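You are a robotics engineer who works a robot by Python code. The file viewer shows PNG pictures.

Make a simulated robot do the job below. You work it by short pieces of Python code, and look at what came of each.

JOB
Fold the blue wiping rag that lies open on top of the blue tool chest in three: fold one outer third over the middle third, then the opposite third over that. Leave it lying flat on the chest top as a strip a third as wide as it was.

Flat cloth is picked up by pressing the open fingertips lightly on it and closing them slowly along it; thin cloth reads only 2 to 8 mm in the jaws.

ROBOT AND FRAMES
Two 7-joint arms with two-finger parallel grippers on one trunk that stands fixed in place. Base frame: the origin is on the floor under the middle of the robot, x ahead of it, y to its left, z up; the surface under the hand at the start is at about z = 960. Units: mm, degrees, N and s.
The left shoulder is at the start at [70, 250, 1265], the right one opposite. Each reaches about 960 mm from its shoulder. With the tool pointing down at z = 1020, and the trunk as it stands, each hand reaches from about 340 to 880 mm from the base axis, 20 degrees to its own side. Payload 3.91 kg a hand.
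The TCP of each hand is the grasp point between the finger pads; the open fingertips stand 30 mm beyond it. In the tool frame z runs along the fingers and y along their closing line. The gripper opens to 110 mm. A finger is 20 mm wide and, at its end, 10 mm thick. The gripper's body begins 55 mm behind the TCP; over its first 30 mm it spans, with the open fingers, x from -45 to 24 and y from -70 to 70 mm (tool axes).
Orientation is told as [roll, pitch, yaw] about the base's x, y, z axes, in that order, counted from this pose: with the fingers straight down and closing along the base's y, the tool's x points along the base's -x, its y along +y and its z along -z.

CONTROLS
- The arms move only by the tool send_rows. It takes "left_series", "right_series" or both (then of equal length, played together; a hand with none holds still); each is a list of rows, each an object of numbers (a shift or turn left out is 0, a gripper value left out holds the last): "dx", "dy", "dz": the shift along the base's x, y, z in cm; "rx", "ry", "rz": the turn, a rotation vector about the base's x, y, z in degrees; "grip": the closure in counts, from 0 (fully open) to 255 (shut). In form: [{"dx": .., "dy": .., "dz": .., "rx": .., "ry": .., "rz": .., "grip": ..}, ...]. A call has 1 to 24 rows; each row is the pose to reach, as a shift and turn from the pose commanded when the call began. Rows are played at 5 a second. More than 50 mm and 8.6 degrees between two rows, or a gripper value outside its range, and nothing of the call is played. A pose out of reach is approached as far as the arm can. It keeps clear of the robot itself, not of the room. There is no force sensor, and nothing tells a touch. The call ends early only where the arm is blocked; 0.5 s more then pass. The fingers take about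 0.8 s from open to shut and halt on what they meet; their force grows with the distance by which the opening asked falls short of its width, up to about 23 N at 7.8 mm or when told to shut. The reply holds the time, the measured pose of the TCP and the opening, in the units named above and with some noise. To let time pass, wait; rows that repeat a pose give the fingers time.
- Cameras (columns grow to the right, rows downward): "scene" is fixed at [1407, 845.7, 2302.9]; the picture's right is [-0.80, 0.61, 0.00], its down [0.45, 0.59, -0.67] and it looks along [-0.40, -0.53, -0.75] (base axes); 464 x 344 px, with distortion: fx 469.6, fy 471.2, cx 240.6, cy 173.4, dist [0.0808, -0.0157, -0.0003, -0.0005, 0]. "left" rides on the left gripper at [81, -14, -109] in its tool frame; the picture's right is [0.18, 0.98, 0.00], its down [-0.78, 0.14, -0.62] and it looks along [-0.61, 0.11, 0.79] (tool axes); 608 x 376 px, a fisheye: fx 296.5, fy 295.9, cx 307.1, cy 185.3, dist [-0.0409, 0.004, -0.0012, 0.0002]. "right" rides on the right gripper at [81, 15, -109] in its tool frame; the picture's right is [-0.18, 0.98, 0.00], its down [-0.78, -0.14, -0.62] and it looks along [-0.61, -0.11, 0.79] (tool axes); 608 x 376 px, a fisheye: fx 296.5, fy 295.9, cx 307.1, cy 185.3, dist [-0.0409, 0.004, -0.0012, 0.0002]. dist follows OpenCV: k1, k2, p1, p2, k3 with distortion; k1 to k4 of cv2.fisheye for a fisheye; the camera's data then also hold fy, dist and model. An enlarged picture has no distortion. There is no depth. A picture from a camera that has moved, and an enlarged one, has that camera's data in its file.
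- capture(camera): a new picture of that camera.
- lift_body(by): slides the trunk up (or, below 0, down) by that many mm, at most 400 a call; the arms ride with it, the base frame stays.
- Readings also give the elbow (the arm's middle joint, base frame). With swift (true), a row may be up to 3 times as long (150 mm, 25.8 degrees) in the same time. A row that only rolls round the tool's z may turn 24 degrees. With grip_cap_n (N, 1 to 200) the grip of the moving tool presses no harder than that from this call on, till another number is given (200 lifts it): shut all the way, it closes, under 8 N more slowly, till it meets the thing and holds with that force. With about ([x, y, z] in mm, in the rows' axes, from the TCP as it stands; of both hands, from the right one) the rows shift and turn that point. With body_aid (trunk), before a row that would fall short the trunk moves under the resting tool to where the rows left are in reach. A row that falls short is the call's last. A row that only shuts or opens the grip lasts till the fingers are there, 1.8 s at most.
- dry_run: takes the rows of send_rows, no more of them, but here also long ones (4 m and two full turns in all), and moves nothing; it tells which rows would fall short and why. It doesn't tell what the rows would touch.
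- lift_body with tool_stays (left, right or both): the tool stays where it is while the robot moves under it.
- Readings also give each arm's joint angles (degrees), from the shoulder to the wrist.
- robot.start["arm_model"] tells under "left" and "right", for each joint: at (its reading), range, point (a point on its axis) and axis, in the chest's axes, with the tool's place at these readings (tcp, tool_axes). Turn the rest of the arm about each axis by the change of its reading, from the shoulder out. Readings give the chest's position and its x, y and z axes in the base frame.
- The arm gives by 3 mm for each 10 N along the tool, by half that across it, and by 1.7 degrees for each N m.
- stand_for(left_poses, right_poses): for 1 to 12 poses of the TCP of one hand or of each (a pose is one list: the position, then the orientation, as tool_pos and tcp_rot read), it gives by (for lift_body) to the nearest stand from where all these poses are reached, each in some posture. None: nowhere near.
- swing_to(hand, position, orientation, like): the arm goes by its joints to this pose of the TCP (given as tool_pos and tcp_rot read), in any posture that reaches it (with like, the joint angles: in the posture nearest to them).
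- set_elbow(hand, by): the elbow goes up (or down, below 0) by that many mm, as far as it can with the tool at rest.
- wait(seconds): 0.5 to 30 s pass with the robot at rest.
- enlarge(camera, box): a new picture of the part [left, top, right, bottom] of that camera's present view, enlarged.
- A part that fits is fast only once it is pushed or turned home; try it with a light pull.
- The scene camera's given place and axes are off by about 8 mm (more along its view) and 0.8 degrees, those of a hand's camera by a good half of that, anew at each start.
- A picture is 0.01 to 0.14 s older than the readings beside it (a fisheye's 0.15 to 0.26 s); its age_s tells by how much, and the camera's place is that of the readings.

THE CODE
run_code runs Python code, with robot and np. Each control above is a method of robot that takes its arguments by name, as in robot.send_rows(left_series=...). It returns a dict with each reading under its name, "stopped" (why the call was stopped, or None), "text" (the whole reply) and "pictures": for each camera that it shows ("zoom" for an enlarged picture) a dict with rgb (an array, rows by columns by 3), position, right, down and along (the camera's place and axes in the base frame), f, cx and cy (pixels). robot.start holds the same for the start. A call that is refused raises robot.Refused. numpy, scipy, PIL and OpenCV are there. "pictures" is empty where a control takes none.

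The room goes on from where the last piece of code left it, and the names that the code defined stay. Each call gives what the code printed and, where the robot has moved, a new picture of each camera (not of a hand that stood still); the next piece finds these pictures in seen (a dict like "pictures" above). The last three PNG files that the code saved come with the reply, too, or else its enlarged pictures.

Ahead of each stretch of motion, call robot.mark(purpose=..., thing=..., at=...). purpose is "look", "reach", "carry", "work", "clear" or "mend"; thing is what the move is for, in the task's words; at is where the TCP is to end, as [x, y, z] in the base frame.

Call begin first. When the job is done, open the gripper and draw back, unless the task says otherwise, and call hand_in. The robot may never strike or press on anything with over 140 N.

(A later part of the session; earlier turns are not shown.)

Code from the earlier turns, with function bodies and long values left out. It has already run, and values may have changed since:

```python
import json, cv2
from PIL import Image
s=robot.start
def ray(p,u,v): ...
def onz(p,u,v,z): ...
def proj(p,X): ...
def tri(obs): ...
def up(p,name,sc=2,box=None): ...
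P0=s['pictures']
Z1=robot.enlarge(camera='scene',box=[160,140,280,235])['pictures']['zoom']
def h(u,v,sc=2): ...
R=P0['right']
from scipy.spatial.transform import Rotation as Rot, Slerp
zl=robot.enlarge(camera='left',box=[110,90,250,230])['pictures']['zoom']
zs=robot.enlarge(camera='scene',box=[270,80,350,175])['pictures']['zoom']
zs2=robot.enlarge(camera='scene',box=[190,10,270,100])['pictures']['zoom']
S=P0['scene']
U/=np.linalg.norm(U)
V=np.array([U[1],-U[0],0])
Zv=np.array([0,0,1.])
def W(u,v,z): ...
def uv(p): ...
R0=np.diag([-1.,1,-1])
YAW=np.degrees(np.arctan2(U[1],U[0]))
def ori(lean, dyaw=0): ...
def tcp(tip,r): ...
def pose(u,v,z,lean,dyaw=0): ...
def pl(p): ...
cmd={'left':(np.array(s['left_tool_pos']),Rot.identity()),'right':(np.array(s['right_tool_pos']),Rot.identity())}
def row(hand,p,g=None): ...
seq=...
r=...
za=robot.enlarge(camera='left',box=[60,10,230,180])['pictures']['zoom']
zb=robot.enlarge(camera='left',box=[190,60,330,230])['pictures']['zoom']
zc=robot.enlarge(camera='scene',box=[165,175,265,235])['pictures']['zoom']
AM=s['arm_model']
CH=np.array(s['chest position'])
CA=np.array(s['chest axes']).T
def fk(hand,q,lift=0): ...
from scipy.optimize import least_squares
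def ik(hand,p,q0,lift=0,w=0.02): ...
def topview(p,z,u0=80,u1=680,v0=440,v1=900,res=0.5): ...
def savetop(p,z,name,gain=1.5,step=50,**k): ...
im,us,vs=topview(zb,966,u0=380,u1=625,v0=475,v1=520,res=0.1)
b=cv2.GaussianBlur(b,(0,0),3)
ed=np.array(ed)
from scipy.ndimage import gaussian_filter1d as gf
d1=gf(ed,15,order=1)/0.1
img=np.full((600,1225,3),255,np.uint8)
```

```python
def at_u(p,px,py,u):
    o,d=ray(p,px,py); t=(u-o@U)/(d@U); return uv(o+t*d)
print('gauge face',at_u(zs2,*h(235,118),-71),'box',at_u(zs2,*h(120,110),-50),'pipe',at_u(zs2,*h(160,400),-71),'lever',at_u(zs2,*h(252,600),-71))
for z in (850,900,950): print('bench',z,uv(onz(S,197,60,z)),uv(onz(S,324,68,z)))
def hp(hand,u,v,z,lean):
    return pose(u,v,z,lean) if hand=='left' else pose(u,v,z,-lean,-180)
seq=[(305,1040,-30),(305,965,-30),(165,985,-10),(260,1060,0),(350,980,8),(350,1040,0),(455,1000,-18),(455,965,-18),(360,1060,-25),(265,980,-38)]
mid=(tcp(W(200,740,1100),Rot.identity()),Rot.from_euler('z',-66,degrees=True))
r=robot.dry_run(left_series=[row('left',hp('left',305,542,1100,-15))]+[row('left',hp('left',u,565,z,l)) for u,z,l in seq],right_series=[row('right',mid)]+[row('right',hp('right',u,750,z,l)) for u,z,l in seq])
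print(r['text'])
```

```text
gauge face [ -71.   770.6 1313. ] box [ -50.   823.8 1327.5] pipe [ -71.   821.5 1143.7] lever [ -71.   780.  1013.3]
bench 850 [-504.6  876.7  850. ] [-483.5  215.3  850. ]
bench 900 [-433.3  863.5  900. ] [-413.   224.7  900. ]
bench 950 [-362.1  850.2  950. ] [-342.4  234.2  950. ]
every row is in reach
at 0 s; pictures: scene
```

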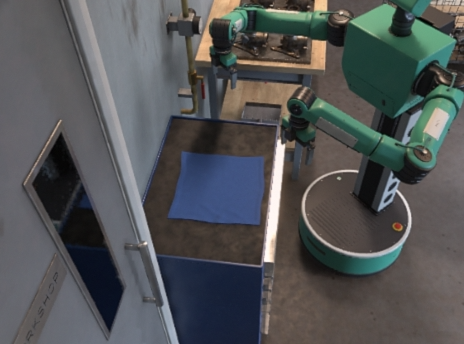

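```python
def G(gap): return float(np.clip(255*(1-gap/110),0,255))
def lerp(p,q,t):
    return p[0]+(q[0]-p[0])*t, Rot.from_rotvec((q[1]*p[1].inv()).as_rotvec()*t)*p[1]
def ease(n,a=0.2):
    t=(np.arange(n)+.5)/n; w=np.minimum(1,np.minimum(t,1-t)/a); c=np.cumsum(w); return c/c[-1]
last=None
def play(Lp=None,Rp=None,Lg=None,Rg=None,dry=False,**k):
    global last
    a={}
    for hd,P,g in (('left',Lp,Lg),('right',Rp,Rg)):
        if P is not None:
            a[hd+'_series']=[row(hd,p,None if g is None else g[i]) for i,p in enumerate(P)]
    if dry:
        print(robot.dry_run(**a)['text']); return
    r=robot.send_rows(**a,**k); last=r
    for hd,P in (('left',Lp),('right',Rp)):
        if P is not None: cmd[hd]=P[-1]
    rep(r); return r
def rep(r):
    print('t',r['time_s'],'stopped',r['stopped'])
    for hd in ('left','right'):
        p=np.array(r[hd+'_tool_pos']);ro=Rot.from_euler('xyz',r[hd+'_tcp_rot'],degrees=True)
        print(hd,'tip uvz',uv(p+30*ro.apply([0,0,-1.])),'err uvz',uv(p-cmd[hd][0]),'rot err',(ro*cmd[hd][1].inv()).as_rotvec(degrees=True),'gap',r[hd+'_finger_gap'],'q',r[hd+'_joint angles'],'elbow',uv(np.array(r[hd+'_elbow'])))
tl=hp('left',322,542,1003,-30); tr=hp('right',316,773,1003,-30)
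ts=ease(20,0.15)
def arc(p,q,t):
    x,r=lerp(p,q,t); x=x.copy(); x[2]=p[0][2]+(q[0][2]-p[0][2])*t**1.6; return x,r
Lp=[arc(cmd['left'],tl,t) for t in ts]; Rp=[arc(cmd['right'],tr,t) for t in ts]
gs=[G(110-50*t) for t in ts]
print((tr[1]).magnitude()*57.3*np.max(np.diff(ts)))
d=robot.dry_run(left_series=[row('left',p) for p in Lp],right_series=[row('right',p) for p in Rp])['text'];print(d)
if 'every row' in d:
    robot.mark(purpose='reach',thing='blue wiping rag',at=[float(x) for x in tl[0]])
    r=play(Lp,Rp,gs,gs); print(r['text'])
```

```text
7.844374121773518
every row is in reach
t 5.6 stopped None
left tip uvz [ 323.3  541.1 1003.7] err uvz [ 1.3 -0.8  0.7] rot err [ 0.1  0.1 -0. ] gap 60.1 q [88.8, -10.2, -99.2, 70.2, -111.5, 100.2, -51.4] elbow [ 423.1  238.8 1249.4]
right tip uvz [ 318.   770.3 1005.9] err uvz [ 2.  -2.6  2.9] rot err [ 0.2  0.1 -0.1] gap 60.1 q [73.1, 41.7, -70.1, 70.7, -92.7, 65.8, -24.2] elbow [-129.4  610.1 1180.1]
time_s: 5.6
left_tool_pos: [609.4, -128.7, 1029.7]
left_tcp_rot: [0.2, -30.0, 48.3]
left_finger_gap: 60.1
left_joint angles: [88.8, -10.2, -99.2, 70.2, -111.5, 100.2, -51.4]
left_elbow: [459.5, 157.9, 1249.4]
right_tool_pos: [777.3, -284.9, 1031.9]
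right_tcp_rot: [-0.3, 30.1, -131.8]
right_finger_gap: 60.1
right_joint angles: [73.1, 41.7, -70.1, 70.7, -92.7, 65.8, -24.2]
right_elbow: [370.3, -501.8, 1180.1]
left joints allow a turn about the tool's z of: [120.0, -230.0]
right joints allow a turn about the tool's z of: [190.0, -140.0]
trunk travel left (down, up): [-700.0, 240.0]
chest position: [5.9, -1.8, 1265.0]
chest axes: [[1.0, 0.0, -0.0045], [0.0, 1.0, 0.0018], [0.0045, -0.0018, 1.0]]
at 6 s; pictures: scene, right, left
```

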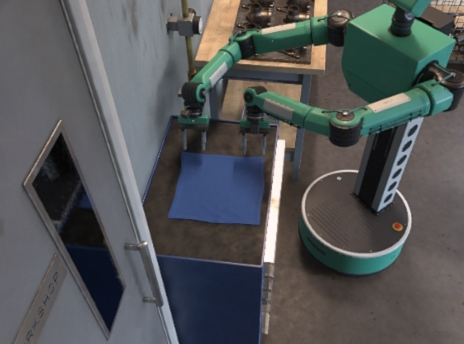

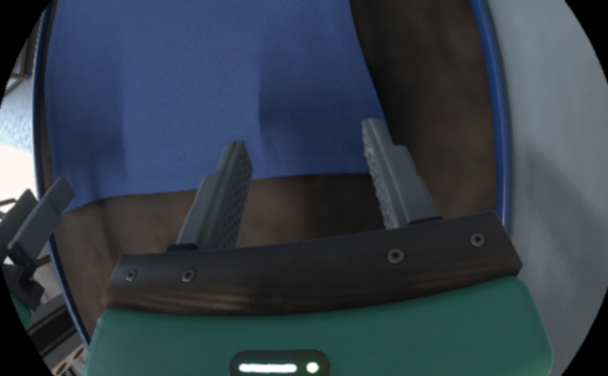

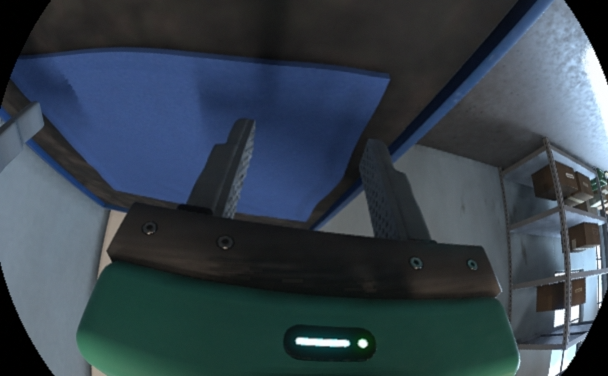

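```python
L1=robot.capture(camera='left')['pictures']['left']; c=robot.capture(camera='right'); R1=c['pictures']['right']
print(c['text'])
zl1=robot.enlarge(camera='left',box=[210,20,430,200])['pictures']['zoom']; up(zl1,'a.png',2)
zr1=robot.enlarge(camera='right',box=[200,70,440,240])['pictures']['zoom']; up(zr1,'b.png',2)
zs1=robot.enlarge(camera='scene',box=[165,105,280,185])['pictures']['zoom']; up(zs1,'c.png',2)
print(zl1['rgb'].shape,zr1['rgb'].shape)
```

```text
taken
(608, 608, 3) (608, 608, 3)
at 6 s; pictures: a.png, b.png, c.png
```

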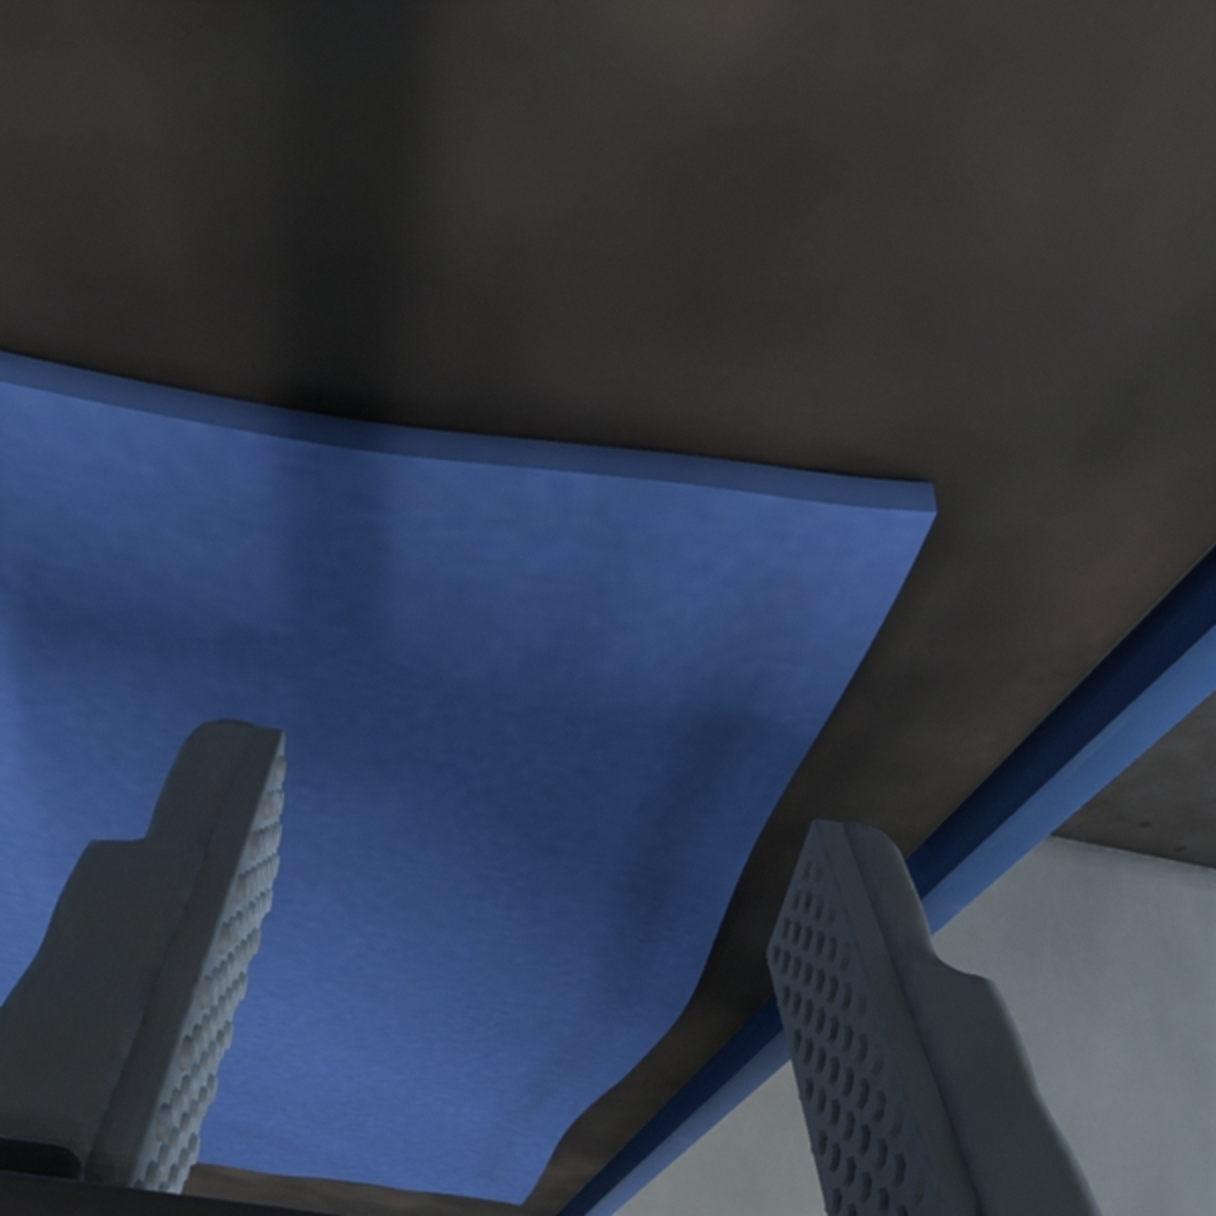

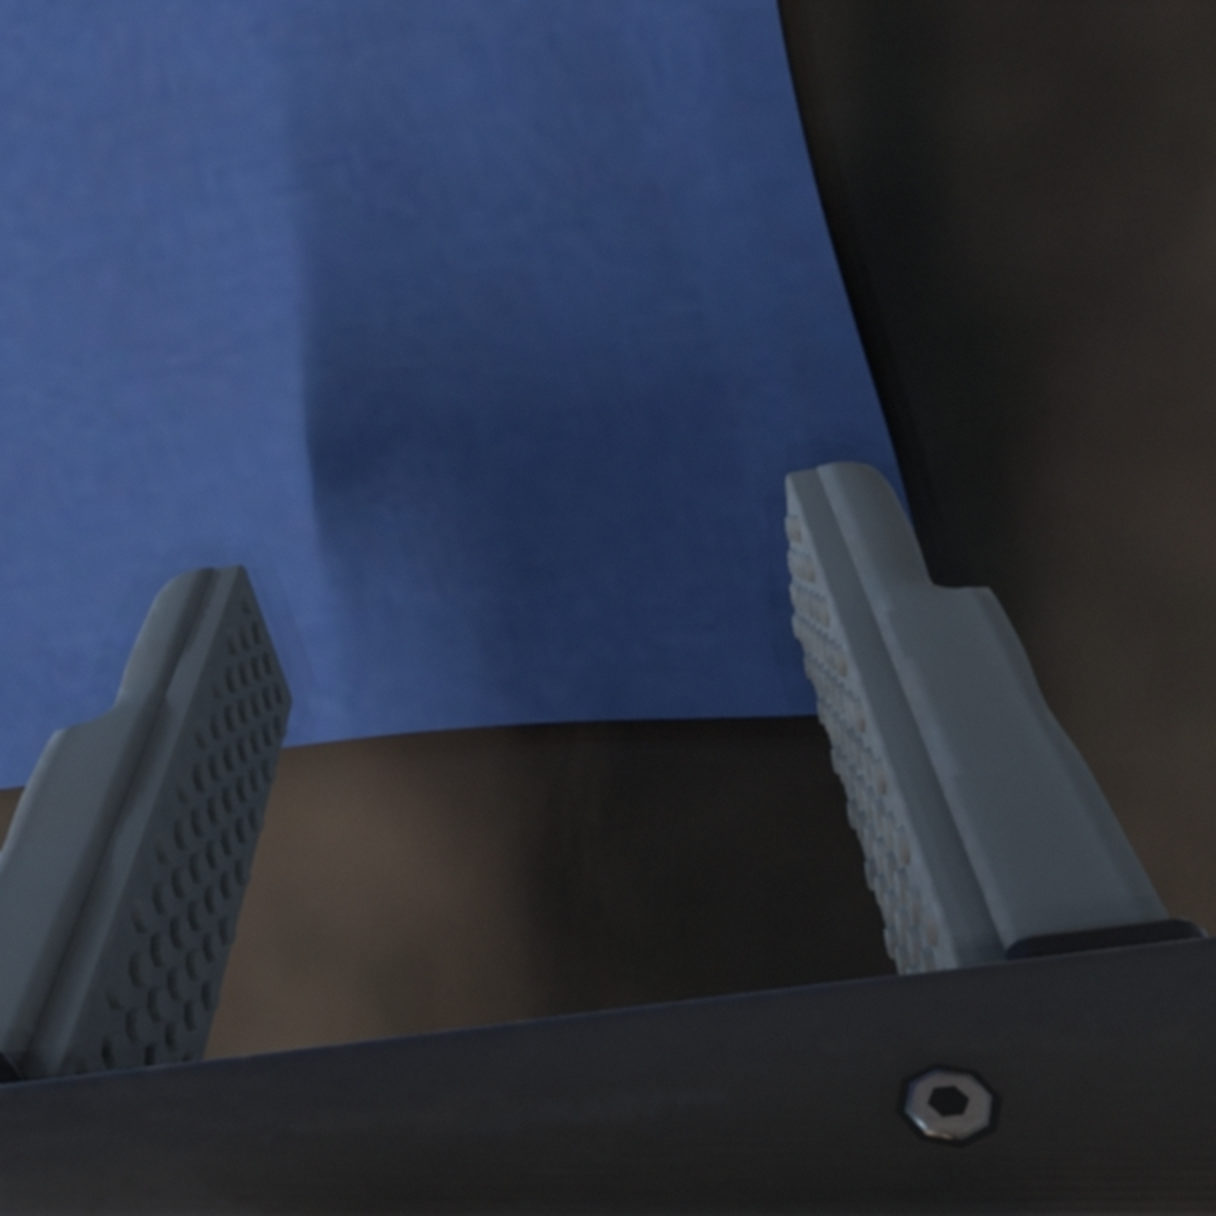

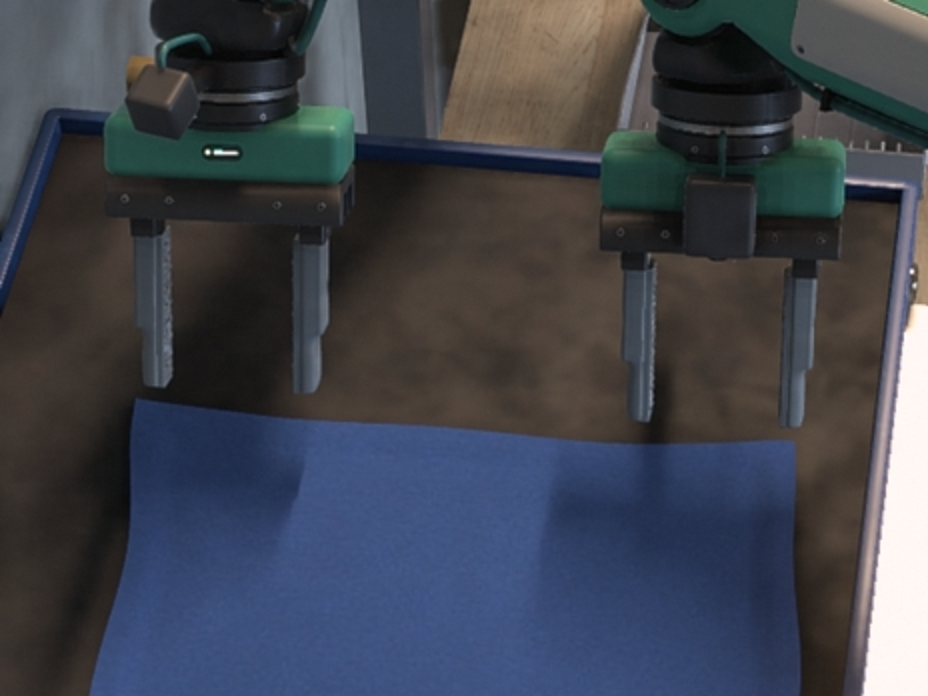

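```python
def toolpose(r,hd): return np.array(r[hd+'_tool_pos']), Rot.from_euler('xyz',r[hd+'_tcp_rot'],degrees=True).as_matrix()@R0
T0={hd:toolpose(s,hd) for hd in AM}; T1={hd:toolpose(last,hd) for hd in AM}
def fix(p,x):
    Rc=np.array([p['right'],p['down'],p['along']],float).T
    q=dict(p); Rn=Rc@Rot.from_rotvec(np.radians(x[3:6])).as_matrix()
    return q,Rc,Rn
def corr(p,x,T=None):
    # x: shift and turn in tool axes (hand) or base axes (scene)
    M=np.eye(3) if T is None else T[1]
    D=Rot.from_rotvec(M@np.radians(x[3:6])).as_matrix()
    q=dict(p); q['position']=np.array(p['position'])+M@x[:3]
    for k in ('right','down','along'): q[k]=D@np.array(p[k])
    return q
def tp(T,x): return T[0]+T[1]@np.array(x,float)
obs=[ # picture, cam, tool pose, point, px, sigma(px)
(zl1,'left',T1['left'],tp(T1['left'],[10,-30,30]),h(284,731),2),
(zl1,'left',T1['left'],tp(T1['left'],[10,30,30]),h(812,822),2),
(zl1,'left',T1['left'],tp(T1['left'],[-10,30,30]),h(768,960),2),
(zl,'left',T0['left'],tp(T0['left'],[10,-55,30]),h(696,257,1.5),3),
(zl,'left',T0['left'],tp(T0['left'],[-10,-55,30]),h(703,412,1.5),3),
(zr1,'right',T1['right'],tp(T1['right'],[10,-30,30]),h(243,566),2),
(zr1,'right',T1['right'],tp(T1['right'],[-10,-30,30]),h(292,700),2),
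(zr1,'right',T1['right'],tp(T1['right'],[10,30,30]),h(787,476),2),
(R,'right',T0['right'],tp(T0['right'],[10,55,30]),h(819,231),1),
(zl1,'left',T1['left'],'A',h(936,513),2),(zl1,'left',T1['left'],'D',h(523,1203),2),
(za,'left',T0['left'],'A',h(653,342,1.6),1.5),(za,'left',T0['left'],'B',h(300,819,1.6),1.5),(zb,'left',T0['left'],'D',h(808,725,1.6),2),
(R,'right',T0['right'],'A',h(1008,103),1),(R,'right',T0['right'],'B',h(724,419),1),(R,'right',T0['right'],'D',h(1150,326),1),
(R1,'right',T1['right'],'A',(60,213),2),
(Z1,'scene',None,'A',h(783,121),1),(Z1,'scene',None,'B',h(184,83),1),(Z1,'scene',None,'C',h(80,572),1),(Z1,'scene',None,'D',h(755,620),1),
(zs1,'scene',None,tp(T1['right'],[0,35,30]),h(157,384),2),(zs1,'scene',None,tp(T1['right'],[0,-35,30]),h(306,390),2),
(zs1,'scene',None,tp(T1['left'],[0,-35,30]),h(640,419),2),(zs1,'scene',None,tp(T1['left'],[0,35,30]),h(792,424),2),
(zs,'scene',None,tp(T0['left'],[0,60,30]),h(452,620),3),(zs2,'scene',None,tp(T0['right'],[0,60,30]),h(488,607),3),
]
ix={'left':0,'right':6,'scene':12}
def res(x):
    out=[]
    for p,c,T,P,px,sg in obs:
        if isinstance(P,str):
            i='ABCD'.index(P); P=W(x[18+2*i],x[19+2*i],x[26])
        out+=list((proj(corr(p,x[ix[c]:ix[c]+6],T),P)[0]-px)/sg)
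    pr=np.r_[[3]*3,[.4]*3,[3]*3,[.4]*3,[8]*3,[.7]*3]
    return np.r_[out,x[:18]/pr]
x0=np.r_[np.zeros(18),300,498,294,820,618,820,620,498,965]
sol=least_squares(res,x0); X=sol.x
print(X[:6],X[6:12],X[12:18]);print(X[18:]);print(sol.fun[:-18].reshape(-1,2).T)
print('sd',np.sqrt(np.diag(np.linalg.inv(sol.jac.T@sol.jac)))[18:])
CAL={k:X[i:i+6] for k,i in ix.items()}
ZC=X[26]
q=corr(zl1,CAL['left'],T1['left'])
print('A bottom',at_u(q,*h(933,483),X[18]))
for px in [(0,381),(300,440),(600,477),(800,497)]: print(uv(onz(q,*h(*px),ZC)))
q=corr(zr1,CAL['right'],T1['right'])
for px in [(0,790),(300,747),(550,722),(810,715),(905,505),(820,200)]: print(uv(onz(q,*h(*px),ZC)))
```

```text
[-1.1  0.9  3.   0.8 -0.2 -0. ] [-2.  -1.7  8.3 -0.2 -0.4 -0.1] [-4.9 -6.3 -1.1  0.3 -0.5 -0. ]
[299.3 502.5 292.6 824.7 614.9 823.4 618.9 502.1 965.9]
[[ 0.5 -0.1 -1.6  0.8  0.5  0.5  1.  -1.6 -0.1 -0.   0.6 -0.3 -0.4  0.
   0.8  0.5 -0.5  0.2  0.3 -0.1  0.   0.2  0.6 -0.1 -0.2 -1.1 -0.1  0.5]
 [-0.9 -1.1 -0.4  0.4  2.6 -0.9  1.2 -0.4 -0.5 -0.4 -0.2 -0.5 -0.3  1.2
   1.2  0.2 -0.3  0.4  1.3  0.4 -0.  -0.7 -0.6 -0.3 -0.4  0.2 -0.5 -0.8]]
sd [0.7 0.6 1.2 1.2 1.9 1.7 1.1 1.  0.6]
A bottom [299.3 502.8 961.7]
[306.5 607.9 965.9]
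[306.7 574.8 965.9]
[303.7 540.7 965.9]
[301.  518.  965.9]
[301.1 681.8 965.9]
[300.9 729.6 965.9]
[299.2 767.4 965.9]
[294.7 804.8 965.9]
[322.1 821.4 965.9]
[364.4 814.9 965.9]
at 6 s; pictures: none, as the robot has not moved
```

```python
OFF={'left':W(1.0,-0.7,0.6),'right':W(1.8,-2.4,2.6)}   # measured minus commanded in free air
def H(hand,u,v,z,lean):
    p=hp(hand,u,v,z,lean); return p[0]-OFF[hand],p[1]
tl=H('left',322.7,547,968,-30); tr=H('right',316.7,777,968,-30)
ts=[.25,.55,.78,.92,1]
robot.mark(purpose='reach',thing='blue wiping rag',at=[float(x) for x in tl[0]])
r=play([lerp(cmd['left'],tl,t) for t in ts],[lerp(cmd['right'],tr,t) for t in ts])
a=robot.enlarge(camera='left',box=[210,60,430,220])['pictures']['zoom']
b=robot.enlarge(camera='right',box=[200,70,440,240])['pictures']['zoom']
```

```text
t 7.0 stopped None
left tip uvz [322.6 545.2 968.7] err uvz [ 0.9 -2.4  1.3] rot err [0.1 0.1 0.1] gap 60.1 q [86.0, -11.7, -101.5, 67.0, -113.2, 97.5, -51.7] elbow [ 413.9  242.4 1232.6]
right tip uvz [316.5 777.9 968.4] err uvz [ 1.5 -1.4  2.9] rot err [ 0.3 -0.  -0.1] gap 60.1 q [70.5, 40.7, -70.4, 67.8, -92.8, 63.0, -27.1] elbow [-128.4  605.5 1166.9]
at 7 s; pictures: scene, right, left, 026_zoom.png, 027_zoom.png
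```

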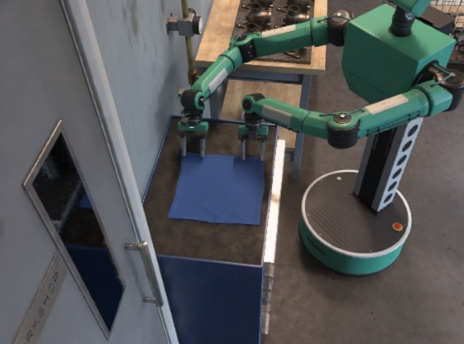

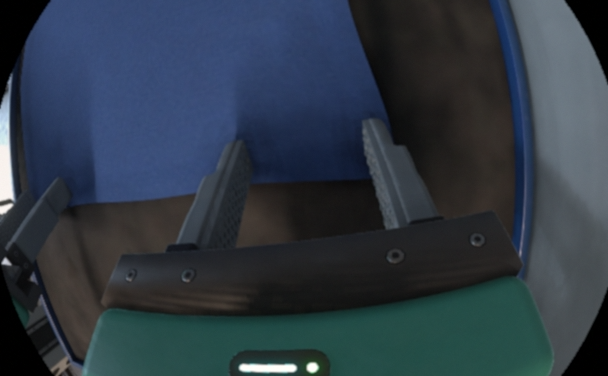

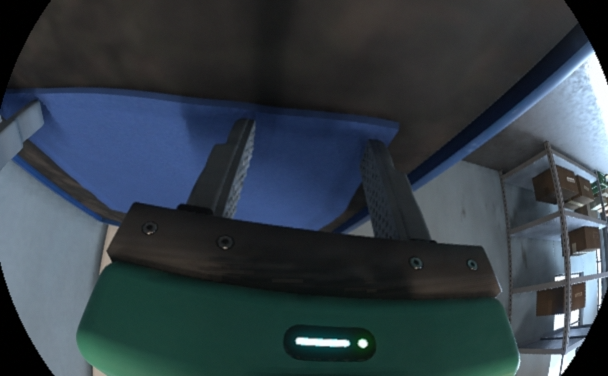

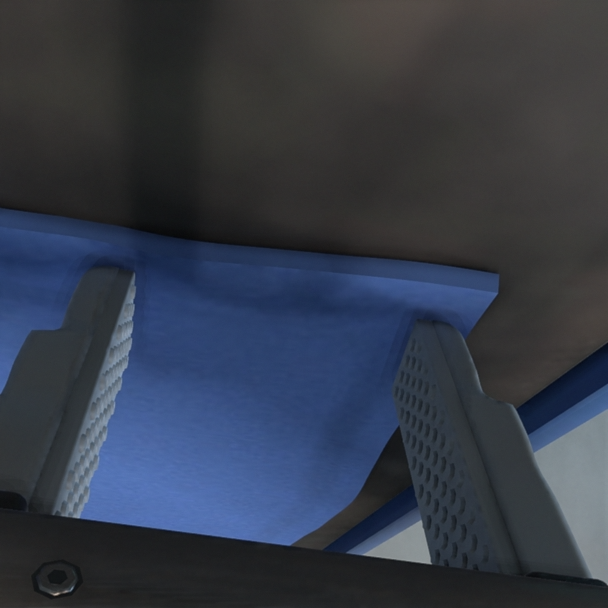

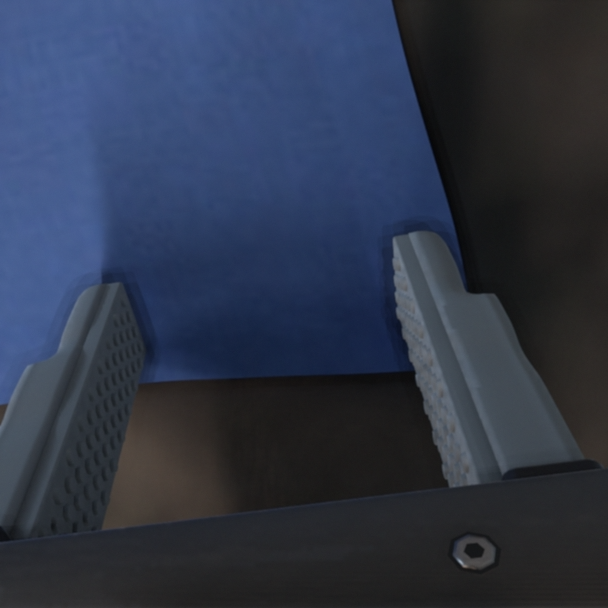

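```python
n=12
gaps=[60-(60-5)*(i+1)/n for i in range(n)]
Lp=[H('left',322.7,547+(60-g)/2,967,-30) for g in gaps]; Rp=[H('right',316.7,777-(60-g)/2,966.6,-30) for g in gaps]
gs=[G(g) for g in gaps]+[255]; Lp.append(Lp[-1]); Rp.append(Rp[-1])
robot.mark(purpose='reach',thing='blue wiping rag',at=[float(x) for x in Lp[-1][0]])
r=play(Lp,Rp,gs,gs)
a=robot.enlarge(camera='left',box=[210,60,430,220])['pictures']['zoom']
b=robot.enlarge(camera='right',box=[200,70,440,240])['pictures']['zoom']
c=robot.enlarge(camera='scene',box=[160,120,280,230])['pictures']['zoom']
```

```text
t 14.7 stopped None
left tip uvz [322.8 574.  968.2] err uvz [ 1.  -1.1  1.7] rot err [0.3 0.1 0. ] gap 8.7 q [85.7, -15.6, -101.7, 58.6, -113.2, 95.9, -55.9] elbow [ 389.   253.4 1233.2]
right tip uvz [315.4 750.8 967.1] err uvz [ 0.4 -1.2  3. ] rot err [ 0.1 -0.1 -0.2] gap 8.8 q [69.6, 42.6, -71.1, 74.4, -95.1, 61.9, -21.5] elbow [-140.3  605.2 1160.5]
at 15 s; pictures: scene, right, left, 030_zoom.png, 031_zoom.png, 032_zoom.png
```

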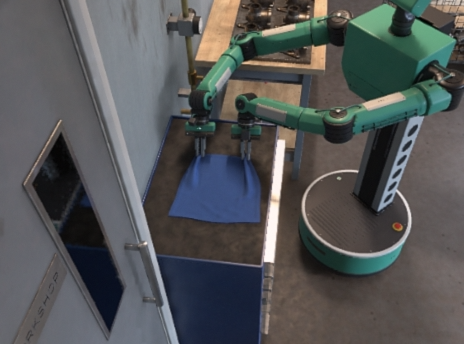

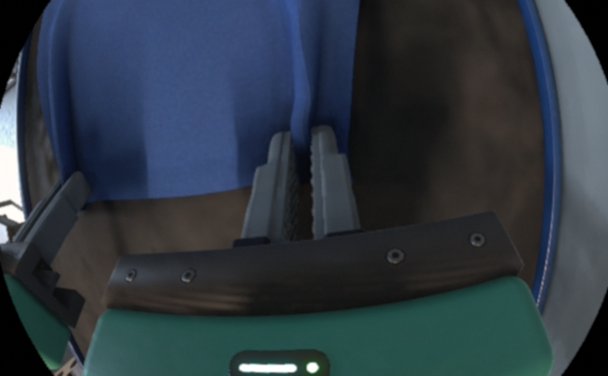

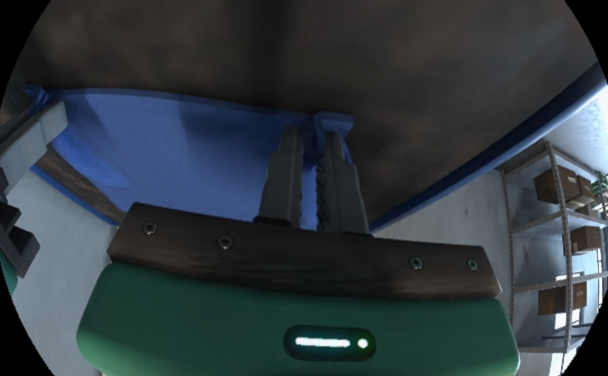

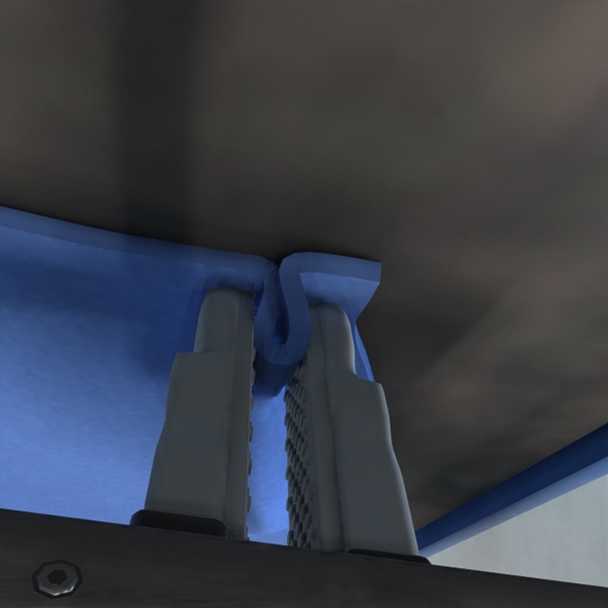

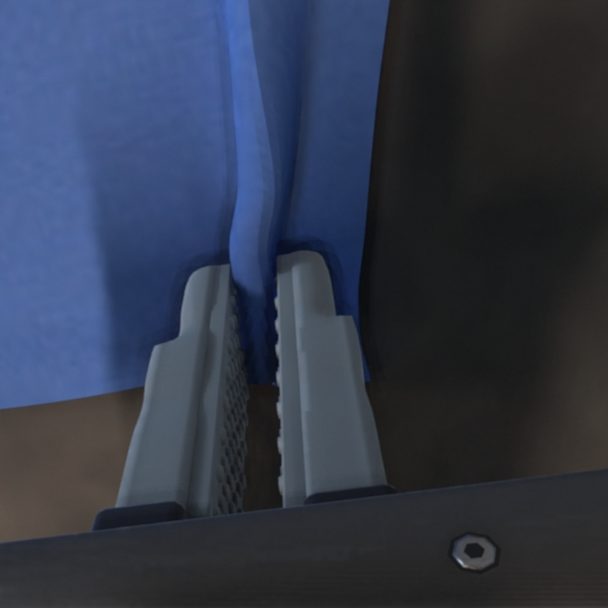

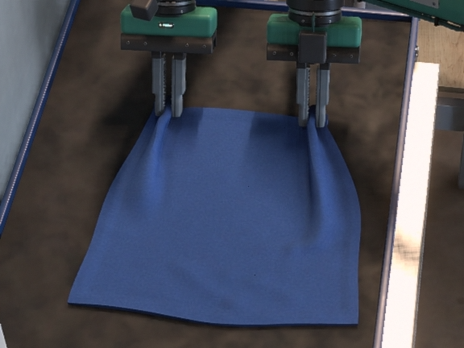

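```python
VL,VR=574.5,749.5
def both(path): 
    return [H('left',u,VL,z,l) for u,z,l in path],[H('right',u-5,VR,z,l) for u,z,l in path]
ts=ease(12,0.25)
path=[(322.7+(182-322.7)*t, 967+(1045-967)*(1-(1-t)**2), -30+17*t) for t in ts]
Lp,Rp=both(path)
d=robot.dry_run(left_series=[row('left',p) for p in Lp],right_series=[row('right',p) for p in Rp])['text'];print(d)
if 'every row' in d:
    robot.mark(purpose='carry',thing='blue wiping rag',at=[float(x) for x in Lp[-1][0]])
    r=play(Lp,Rp)
    c=robot.enlarge(camera='scene',box=[160,90,290,210])['pictures']['zoom']; up(c,'a.png',2)
    savetop(corr(c,CAL['scene']),966,'b.png',u0=100,u1=560,v0=440,v1=880)
```

```text
every row is in reach
t 17.5 stopped None
left tip uvz [ 182.2  573.8 1045.7] err uvz [ 1.1 -1.2  1.3] rot err [0.3 0.2 0.2] gap 8.8 q [88.5, -21.9, -88.0, 59.1, -102.8, 99.6, -51.5] elbow [ 350.7  271.1 1252.3]
right tip uvz [ 176.5  748.4 1043.2] err uvz [ 1.2 -3.4  0.8] rot err [ 0.2 -0.1 -0.1] gap 8.8 q [78.1, 55.1, -72.6, 86.6, -93.4, 84.4, -18.2] elbow [-216.4  608.2 1218.3]
at 18 s; pictures: scene, right, left, a.png, b.png
```

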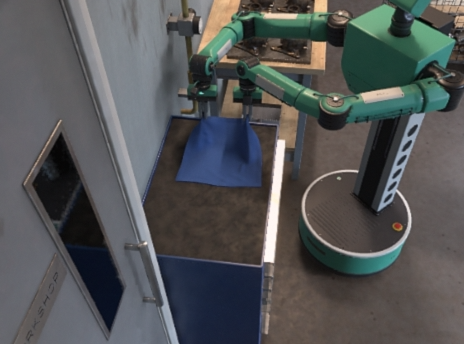

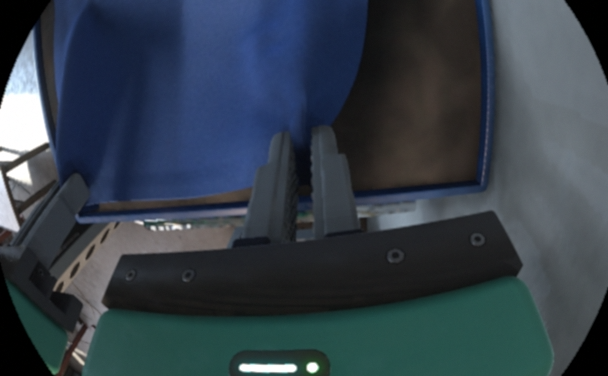

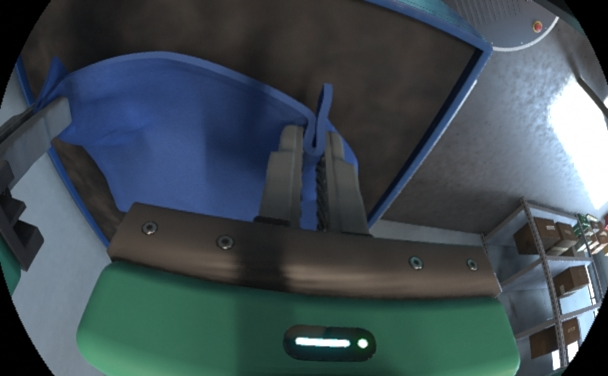

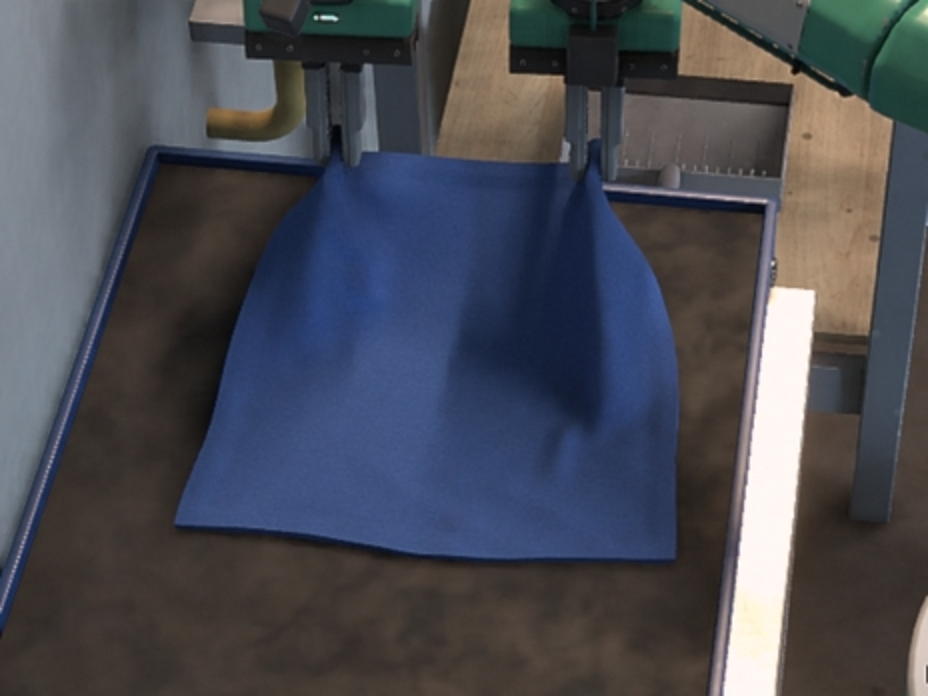

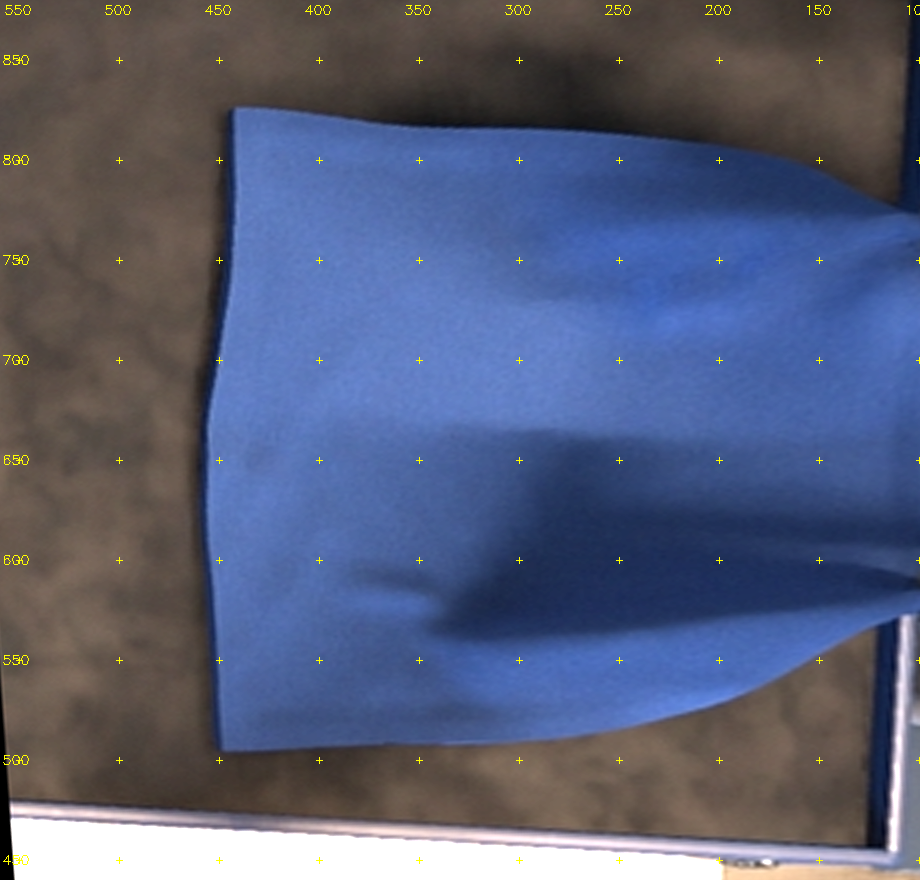

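```python
from scipy.interpolate import PchipInterpolator as PC
def curve(wps,n,a=0.2):
    w=np.array(wps,float); d=np.r_[0,np.cumsum(np.hypot(np.diff(w[:,0]),np.diff(w[:,1])))]; f=PC(d/d[-1],w)
    return [tuple(f(t)) for t in ease(n,a)]
path=curve([(182,1045,-13),(215,1082,-4),(262,1100,8),(300,1075,17),(318,1035,20)],14)
Lp,Rp=both(path)
d=robot.dry_run(left_series=[row('left',p) for p in Lp],right_series=[row('right',p) for p in Rp])['text'];print(d)
def look(box=[160,85,290,205]):
    global zs_,zl_,zr_
    zs_=robot.enlarge(camera='scene',box=box)['pictures']['zoom']; up(zs_,'a.png',2)
    savetop(corr(zs_,CAL['scene']),968,'b.png',u0=130,u1=520,v0=450,v1=880)
if 'every row' in d:
    robot.mark(purpose='work',thing='blue wiping rag',at=[float(x) for x in Lp[-1][0]])
    r=play(Lp,Rp)
    look()
```

```text
every row is in reach
t 20.8 stopped None
left tip uvz [ 317.2  574.2 1036.1] err uvz [ 0.2 -0.9  1.7] rot err [0.3 0.1 0.1] gap 8.8 q [79.9, -3.4, -73.6, 55.5, -89.0, 92.6, -73.7] elbow [ 462.9  211.6 1198.4]
right tip uvz [ 313.4  750.5 1034.1] err uvz [ 2.  -1.4  1.7] rot err [ 0.2 -0.3 -0.1] gap 8.7 q [87.8, 14.5, -87.5, 37.2, -101.8, 106.9, -26.9] elbow [  56.7  565.  1249.8]
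at 21 s; pictures: scene, right, left, a.png, b.png
```

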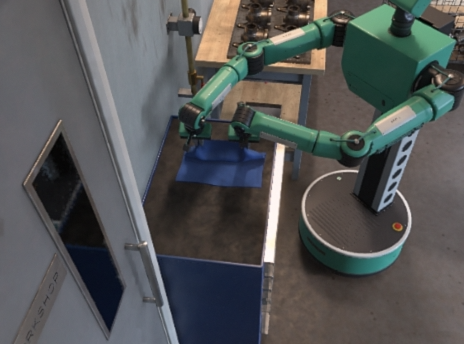

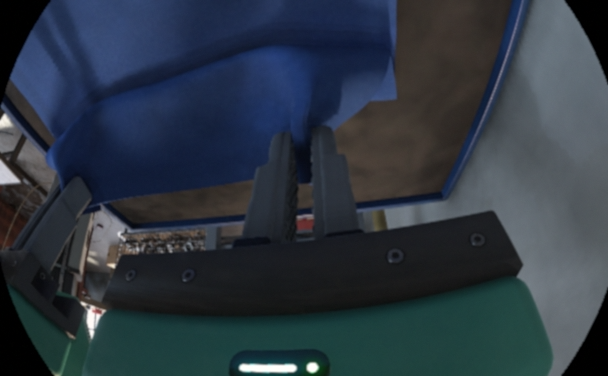

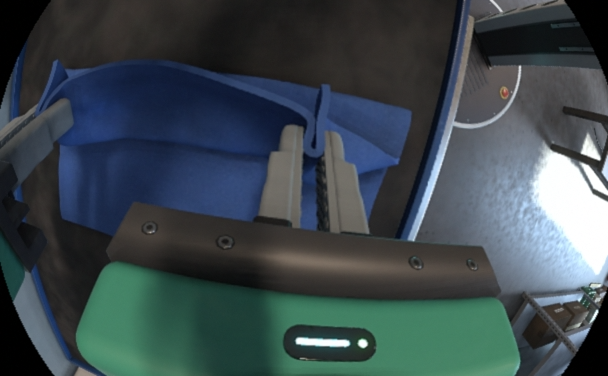

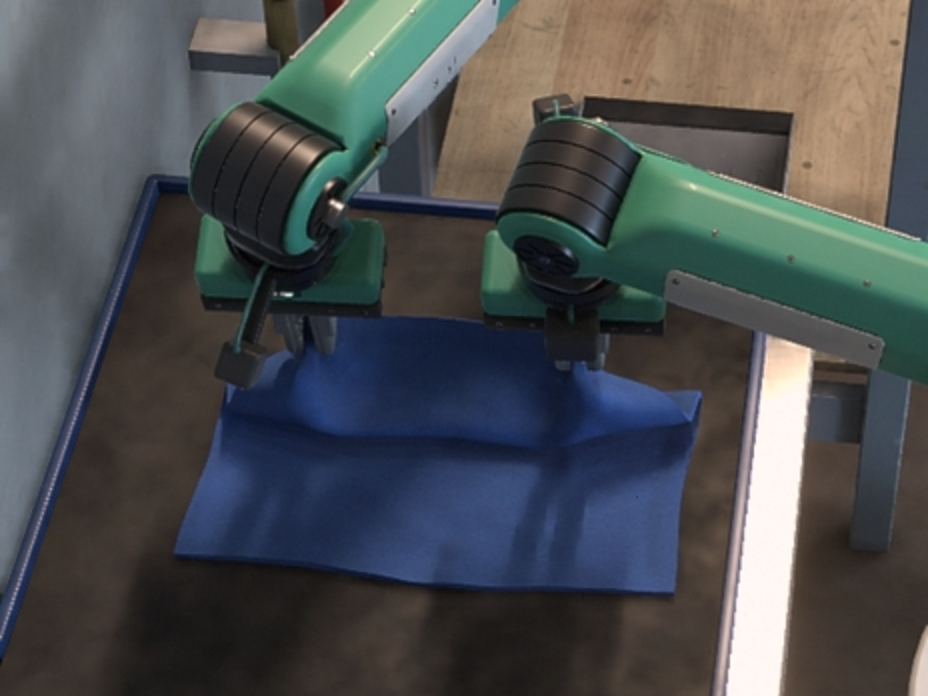

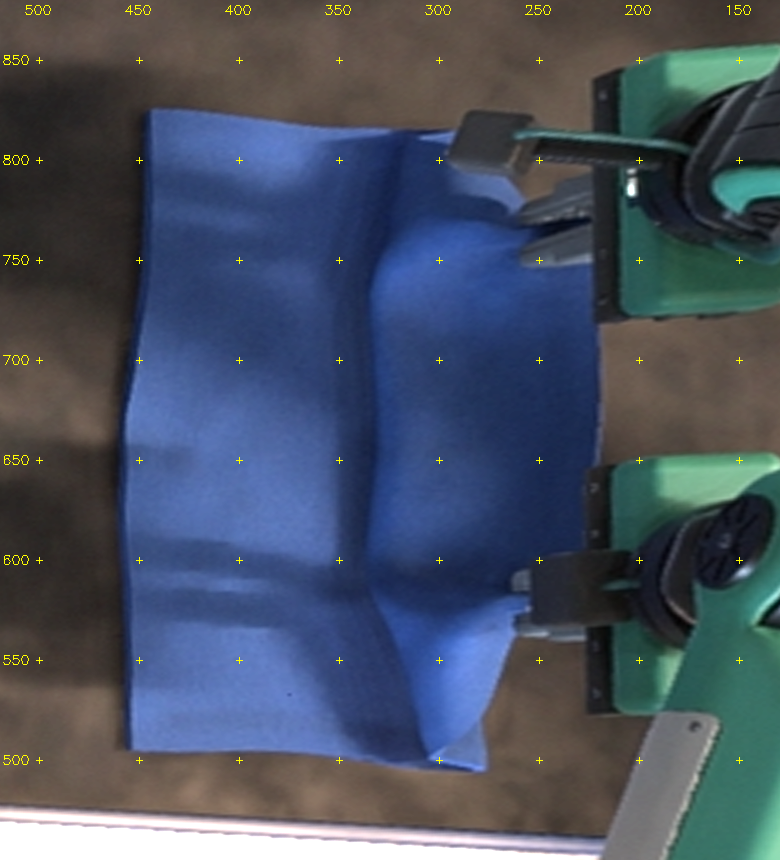

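```python
a=robot.enlarge(camera='left',box=[20,20,440,260])['pictures']['zoom']; up(a,'a.png',1.7)
b=robot.enlarge(camera='right',box=[30,0,430,240])['pictures']['zoom']; up(b,'b.png',1.7)
c=robot.enlarge(camera='scene',box=[170,125,275,195])['pictures']['zoom']; up(c,'c.png',2)
def oa(lu,lv):
    # jaws close along u; lu: lean toward +u, lv: lean toward -v (the robot)
    return Rot.from_rotvec(-V*np.radians(lu))*Rot.from_euler('z',YAW-90,degrees=True)*Rot.from_euler('y',-lv,degrees=True)
def pa(u,v,z,lu,lv):
    r=oa(lu,lv); return tcp(W(u,v,z),r),r
print(uv(oa(30,0).apply([0,0,1.]))*100,uv(oa(0,30).apply([0,0,1.]))*100)
for hd,v in (('left',558),('right',768)):
  for lv in (15,25):
    q=np.array(last[hd+'_joint angles'],float); q[6]-=90
    print(hd,lv)
    for u,z,lu in [(215,967,0),(180,1000,0),(240,1040,15),(312,982,38),(360,1020,35),(430,967,0),(400,1030,-10),(285,985,-38),(240,1020,-30)]:
        q,e,er=ik(hd,pa(u,v,z,lu,lv),q); print((u,z,lu),q,round(e,1),round(er,1))
```

```text
[50.  -0.  86.6] [  0.  -50.   86.6]
left 15
(215, 967, 0) [  75.    -5.2  -85.1   78.8 -115.9   81.9 -138.2] 0.0 0.0
(180, 1000, 0) [  77.2   -8.7  -83.6   79.3 -114.6   85.  -135.1] 0.0 0.0
(240, 1040, 15) [  75.1    0.4  -73.4   79.5 -104.2   82.2 -144.5] 0.0 0.0
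(312, 982, 38) [  63.3    6.6  -62.4   68.4  -90.6   77.2 -165.1] 0.0 0.0
(360, 1020, 35) [  67.9    8.4  -61.2   66.3  -89.4   81.4 -166.9] 0.0 0.0
(430, 967, 0) [  73.3    9.3  -76.1   70.8 -113.7   80.3 -162.7] 0.0 0.0
(400, 1030, -10) [  79.4    6.4  -78.6   76.8 -118.1   88.2 -155.1] 0.0 0.0
(285, 985, -38) [  79.8  -11.5  -96.    76.5 -135.9  100.4 -139.2] 0.0 0.0
(240, 1020, -30) [  80.6  -13.3  -89.5   77.6 -131.   101.9 -138.3] 0.0 0.0
left 25
(215, 967, 0) [  71.    -1.5  -83.7   86.9 -127.1   77.7 -134.2] 0.0 0.0
(180, 1000, 0) [  73.2   -5.2  -82.4   87.5 -126.1   81.4 -131.2] 0.0 0.0
(240, 1040, 15) [  71.     3.8  -71.7   88.  -114.1   76.7 -140. ] 0.0 0.0
(312, 982, 38) [  58.4   10.2  -60.    77.6  -97.6   68.8 -160.4] 0.0 0.0
(360, 1020, 35) [  62.9   12.2  -58.3   75.9  -95.7   73.1 -162.4] 0.0 0.0
(430, 967, 0) [  68.3   13.6  -72.2   79.2 -121.5   73.9 -160.2] 0.0 0.0
(400, 1030, -10) [  74.5   10.5  -74.8   85.1 -126.9   82.9 -153.4] 0.0 0.0
(285, 985, -38) [  75.4   -6.7  -93.3   84.9 -147.7   97.5 -139.8] 0.0 0.0
(240, 1020, -30) [  75.8   -9.1  -87.    86.1 -142.6   99.3 -138.7] 0.0 0.0
right 15
(215, 967, 0) [  78.2   44.   -84.1   80.5 -112.7   83.3 -100.7] 0.0 0.0
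(180, 1000, 0) [  80.2   49.3  -83.1   86.1 -111.    86.  -101.3] 0.0 0.0
(240, 1040, 15) [  86.8   33.   -87.4   68.8 -111.   100.6 -106.3] 0.0 0.0
(312, 982, 38) [  81.7   -5.   -97.     6.8 -119.8  101.3 -132.6] 0.8 0.3
(360, 1020, 35) [  85.1   -7.3  -94.8    6.  -119.6   99.  -132.3] 12.0 4.4
(430, 967, 0) [  83.3   -5.2  -83.8    5.  -109.5   76.8 -125.9] 5.5 2.0
(400, 1030, -10) [  88.1   -1.8  -79.9    5.  -104.8   82.7 -129.7] 30.2 11.0
(285, 985, -38) [  80.8   14.6  -61.4    5.   -86.9   84.4 -155.5] 88.4 32.4
(240, 1020, -30) [  85.1   15.5  -66.4    5.   -91.6   94.  -151.5] 94.2 34.6
right 25
(215, 967, 0) [  77.8   44.9  -86.3   86.8 -123.4   82.4  -93.5] 0.0 0.0
(180, 1000, 0) [  79.8   50.3  -85.2   92.5 -121.6   84.8  -94.6] 0.0 0.0
(240, 1040, 15) [  86.2   34.7  -88.8   76.5 -119.7   99.2 -101.8] 0.0 0.0
(312, 982, 38) [  82.4    7.   -97.8   35.5 -124.4  103.7 -119.3] 0.0 0.0
(360, 1020, 35) [  84.3   -7.1  -97.3    9.8 -124.1   97.8 -129.9] 0.1 0.0
(430, 967, 0) [  80.7    9.3  -85.6   39.7 -122.3   77.7 -104.2] 0.0 0.0
(400, 1030, -10) [  82.5   22.7  -81.6   61.3 -122.    78.   -96. ] 0.0 0.0
(285, 985, -38) [  65.9   50.8  -73.9   92.5 -130.9   50.1  -79.9] 0.0 0.0
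(240, 1020, -30) [  70.6   55.   -74.2   96.9 -125.    60.4  -85.1] 0.0 0.0
at 21 s; pictures: a.png, b.png, c.png
```

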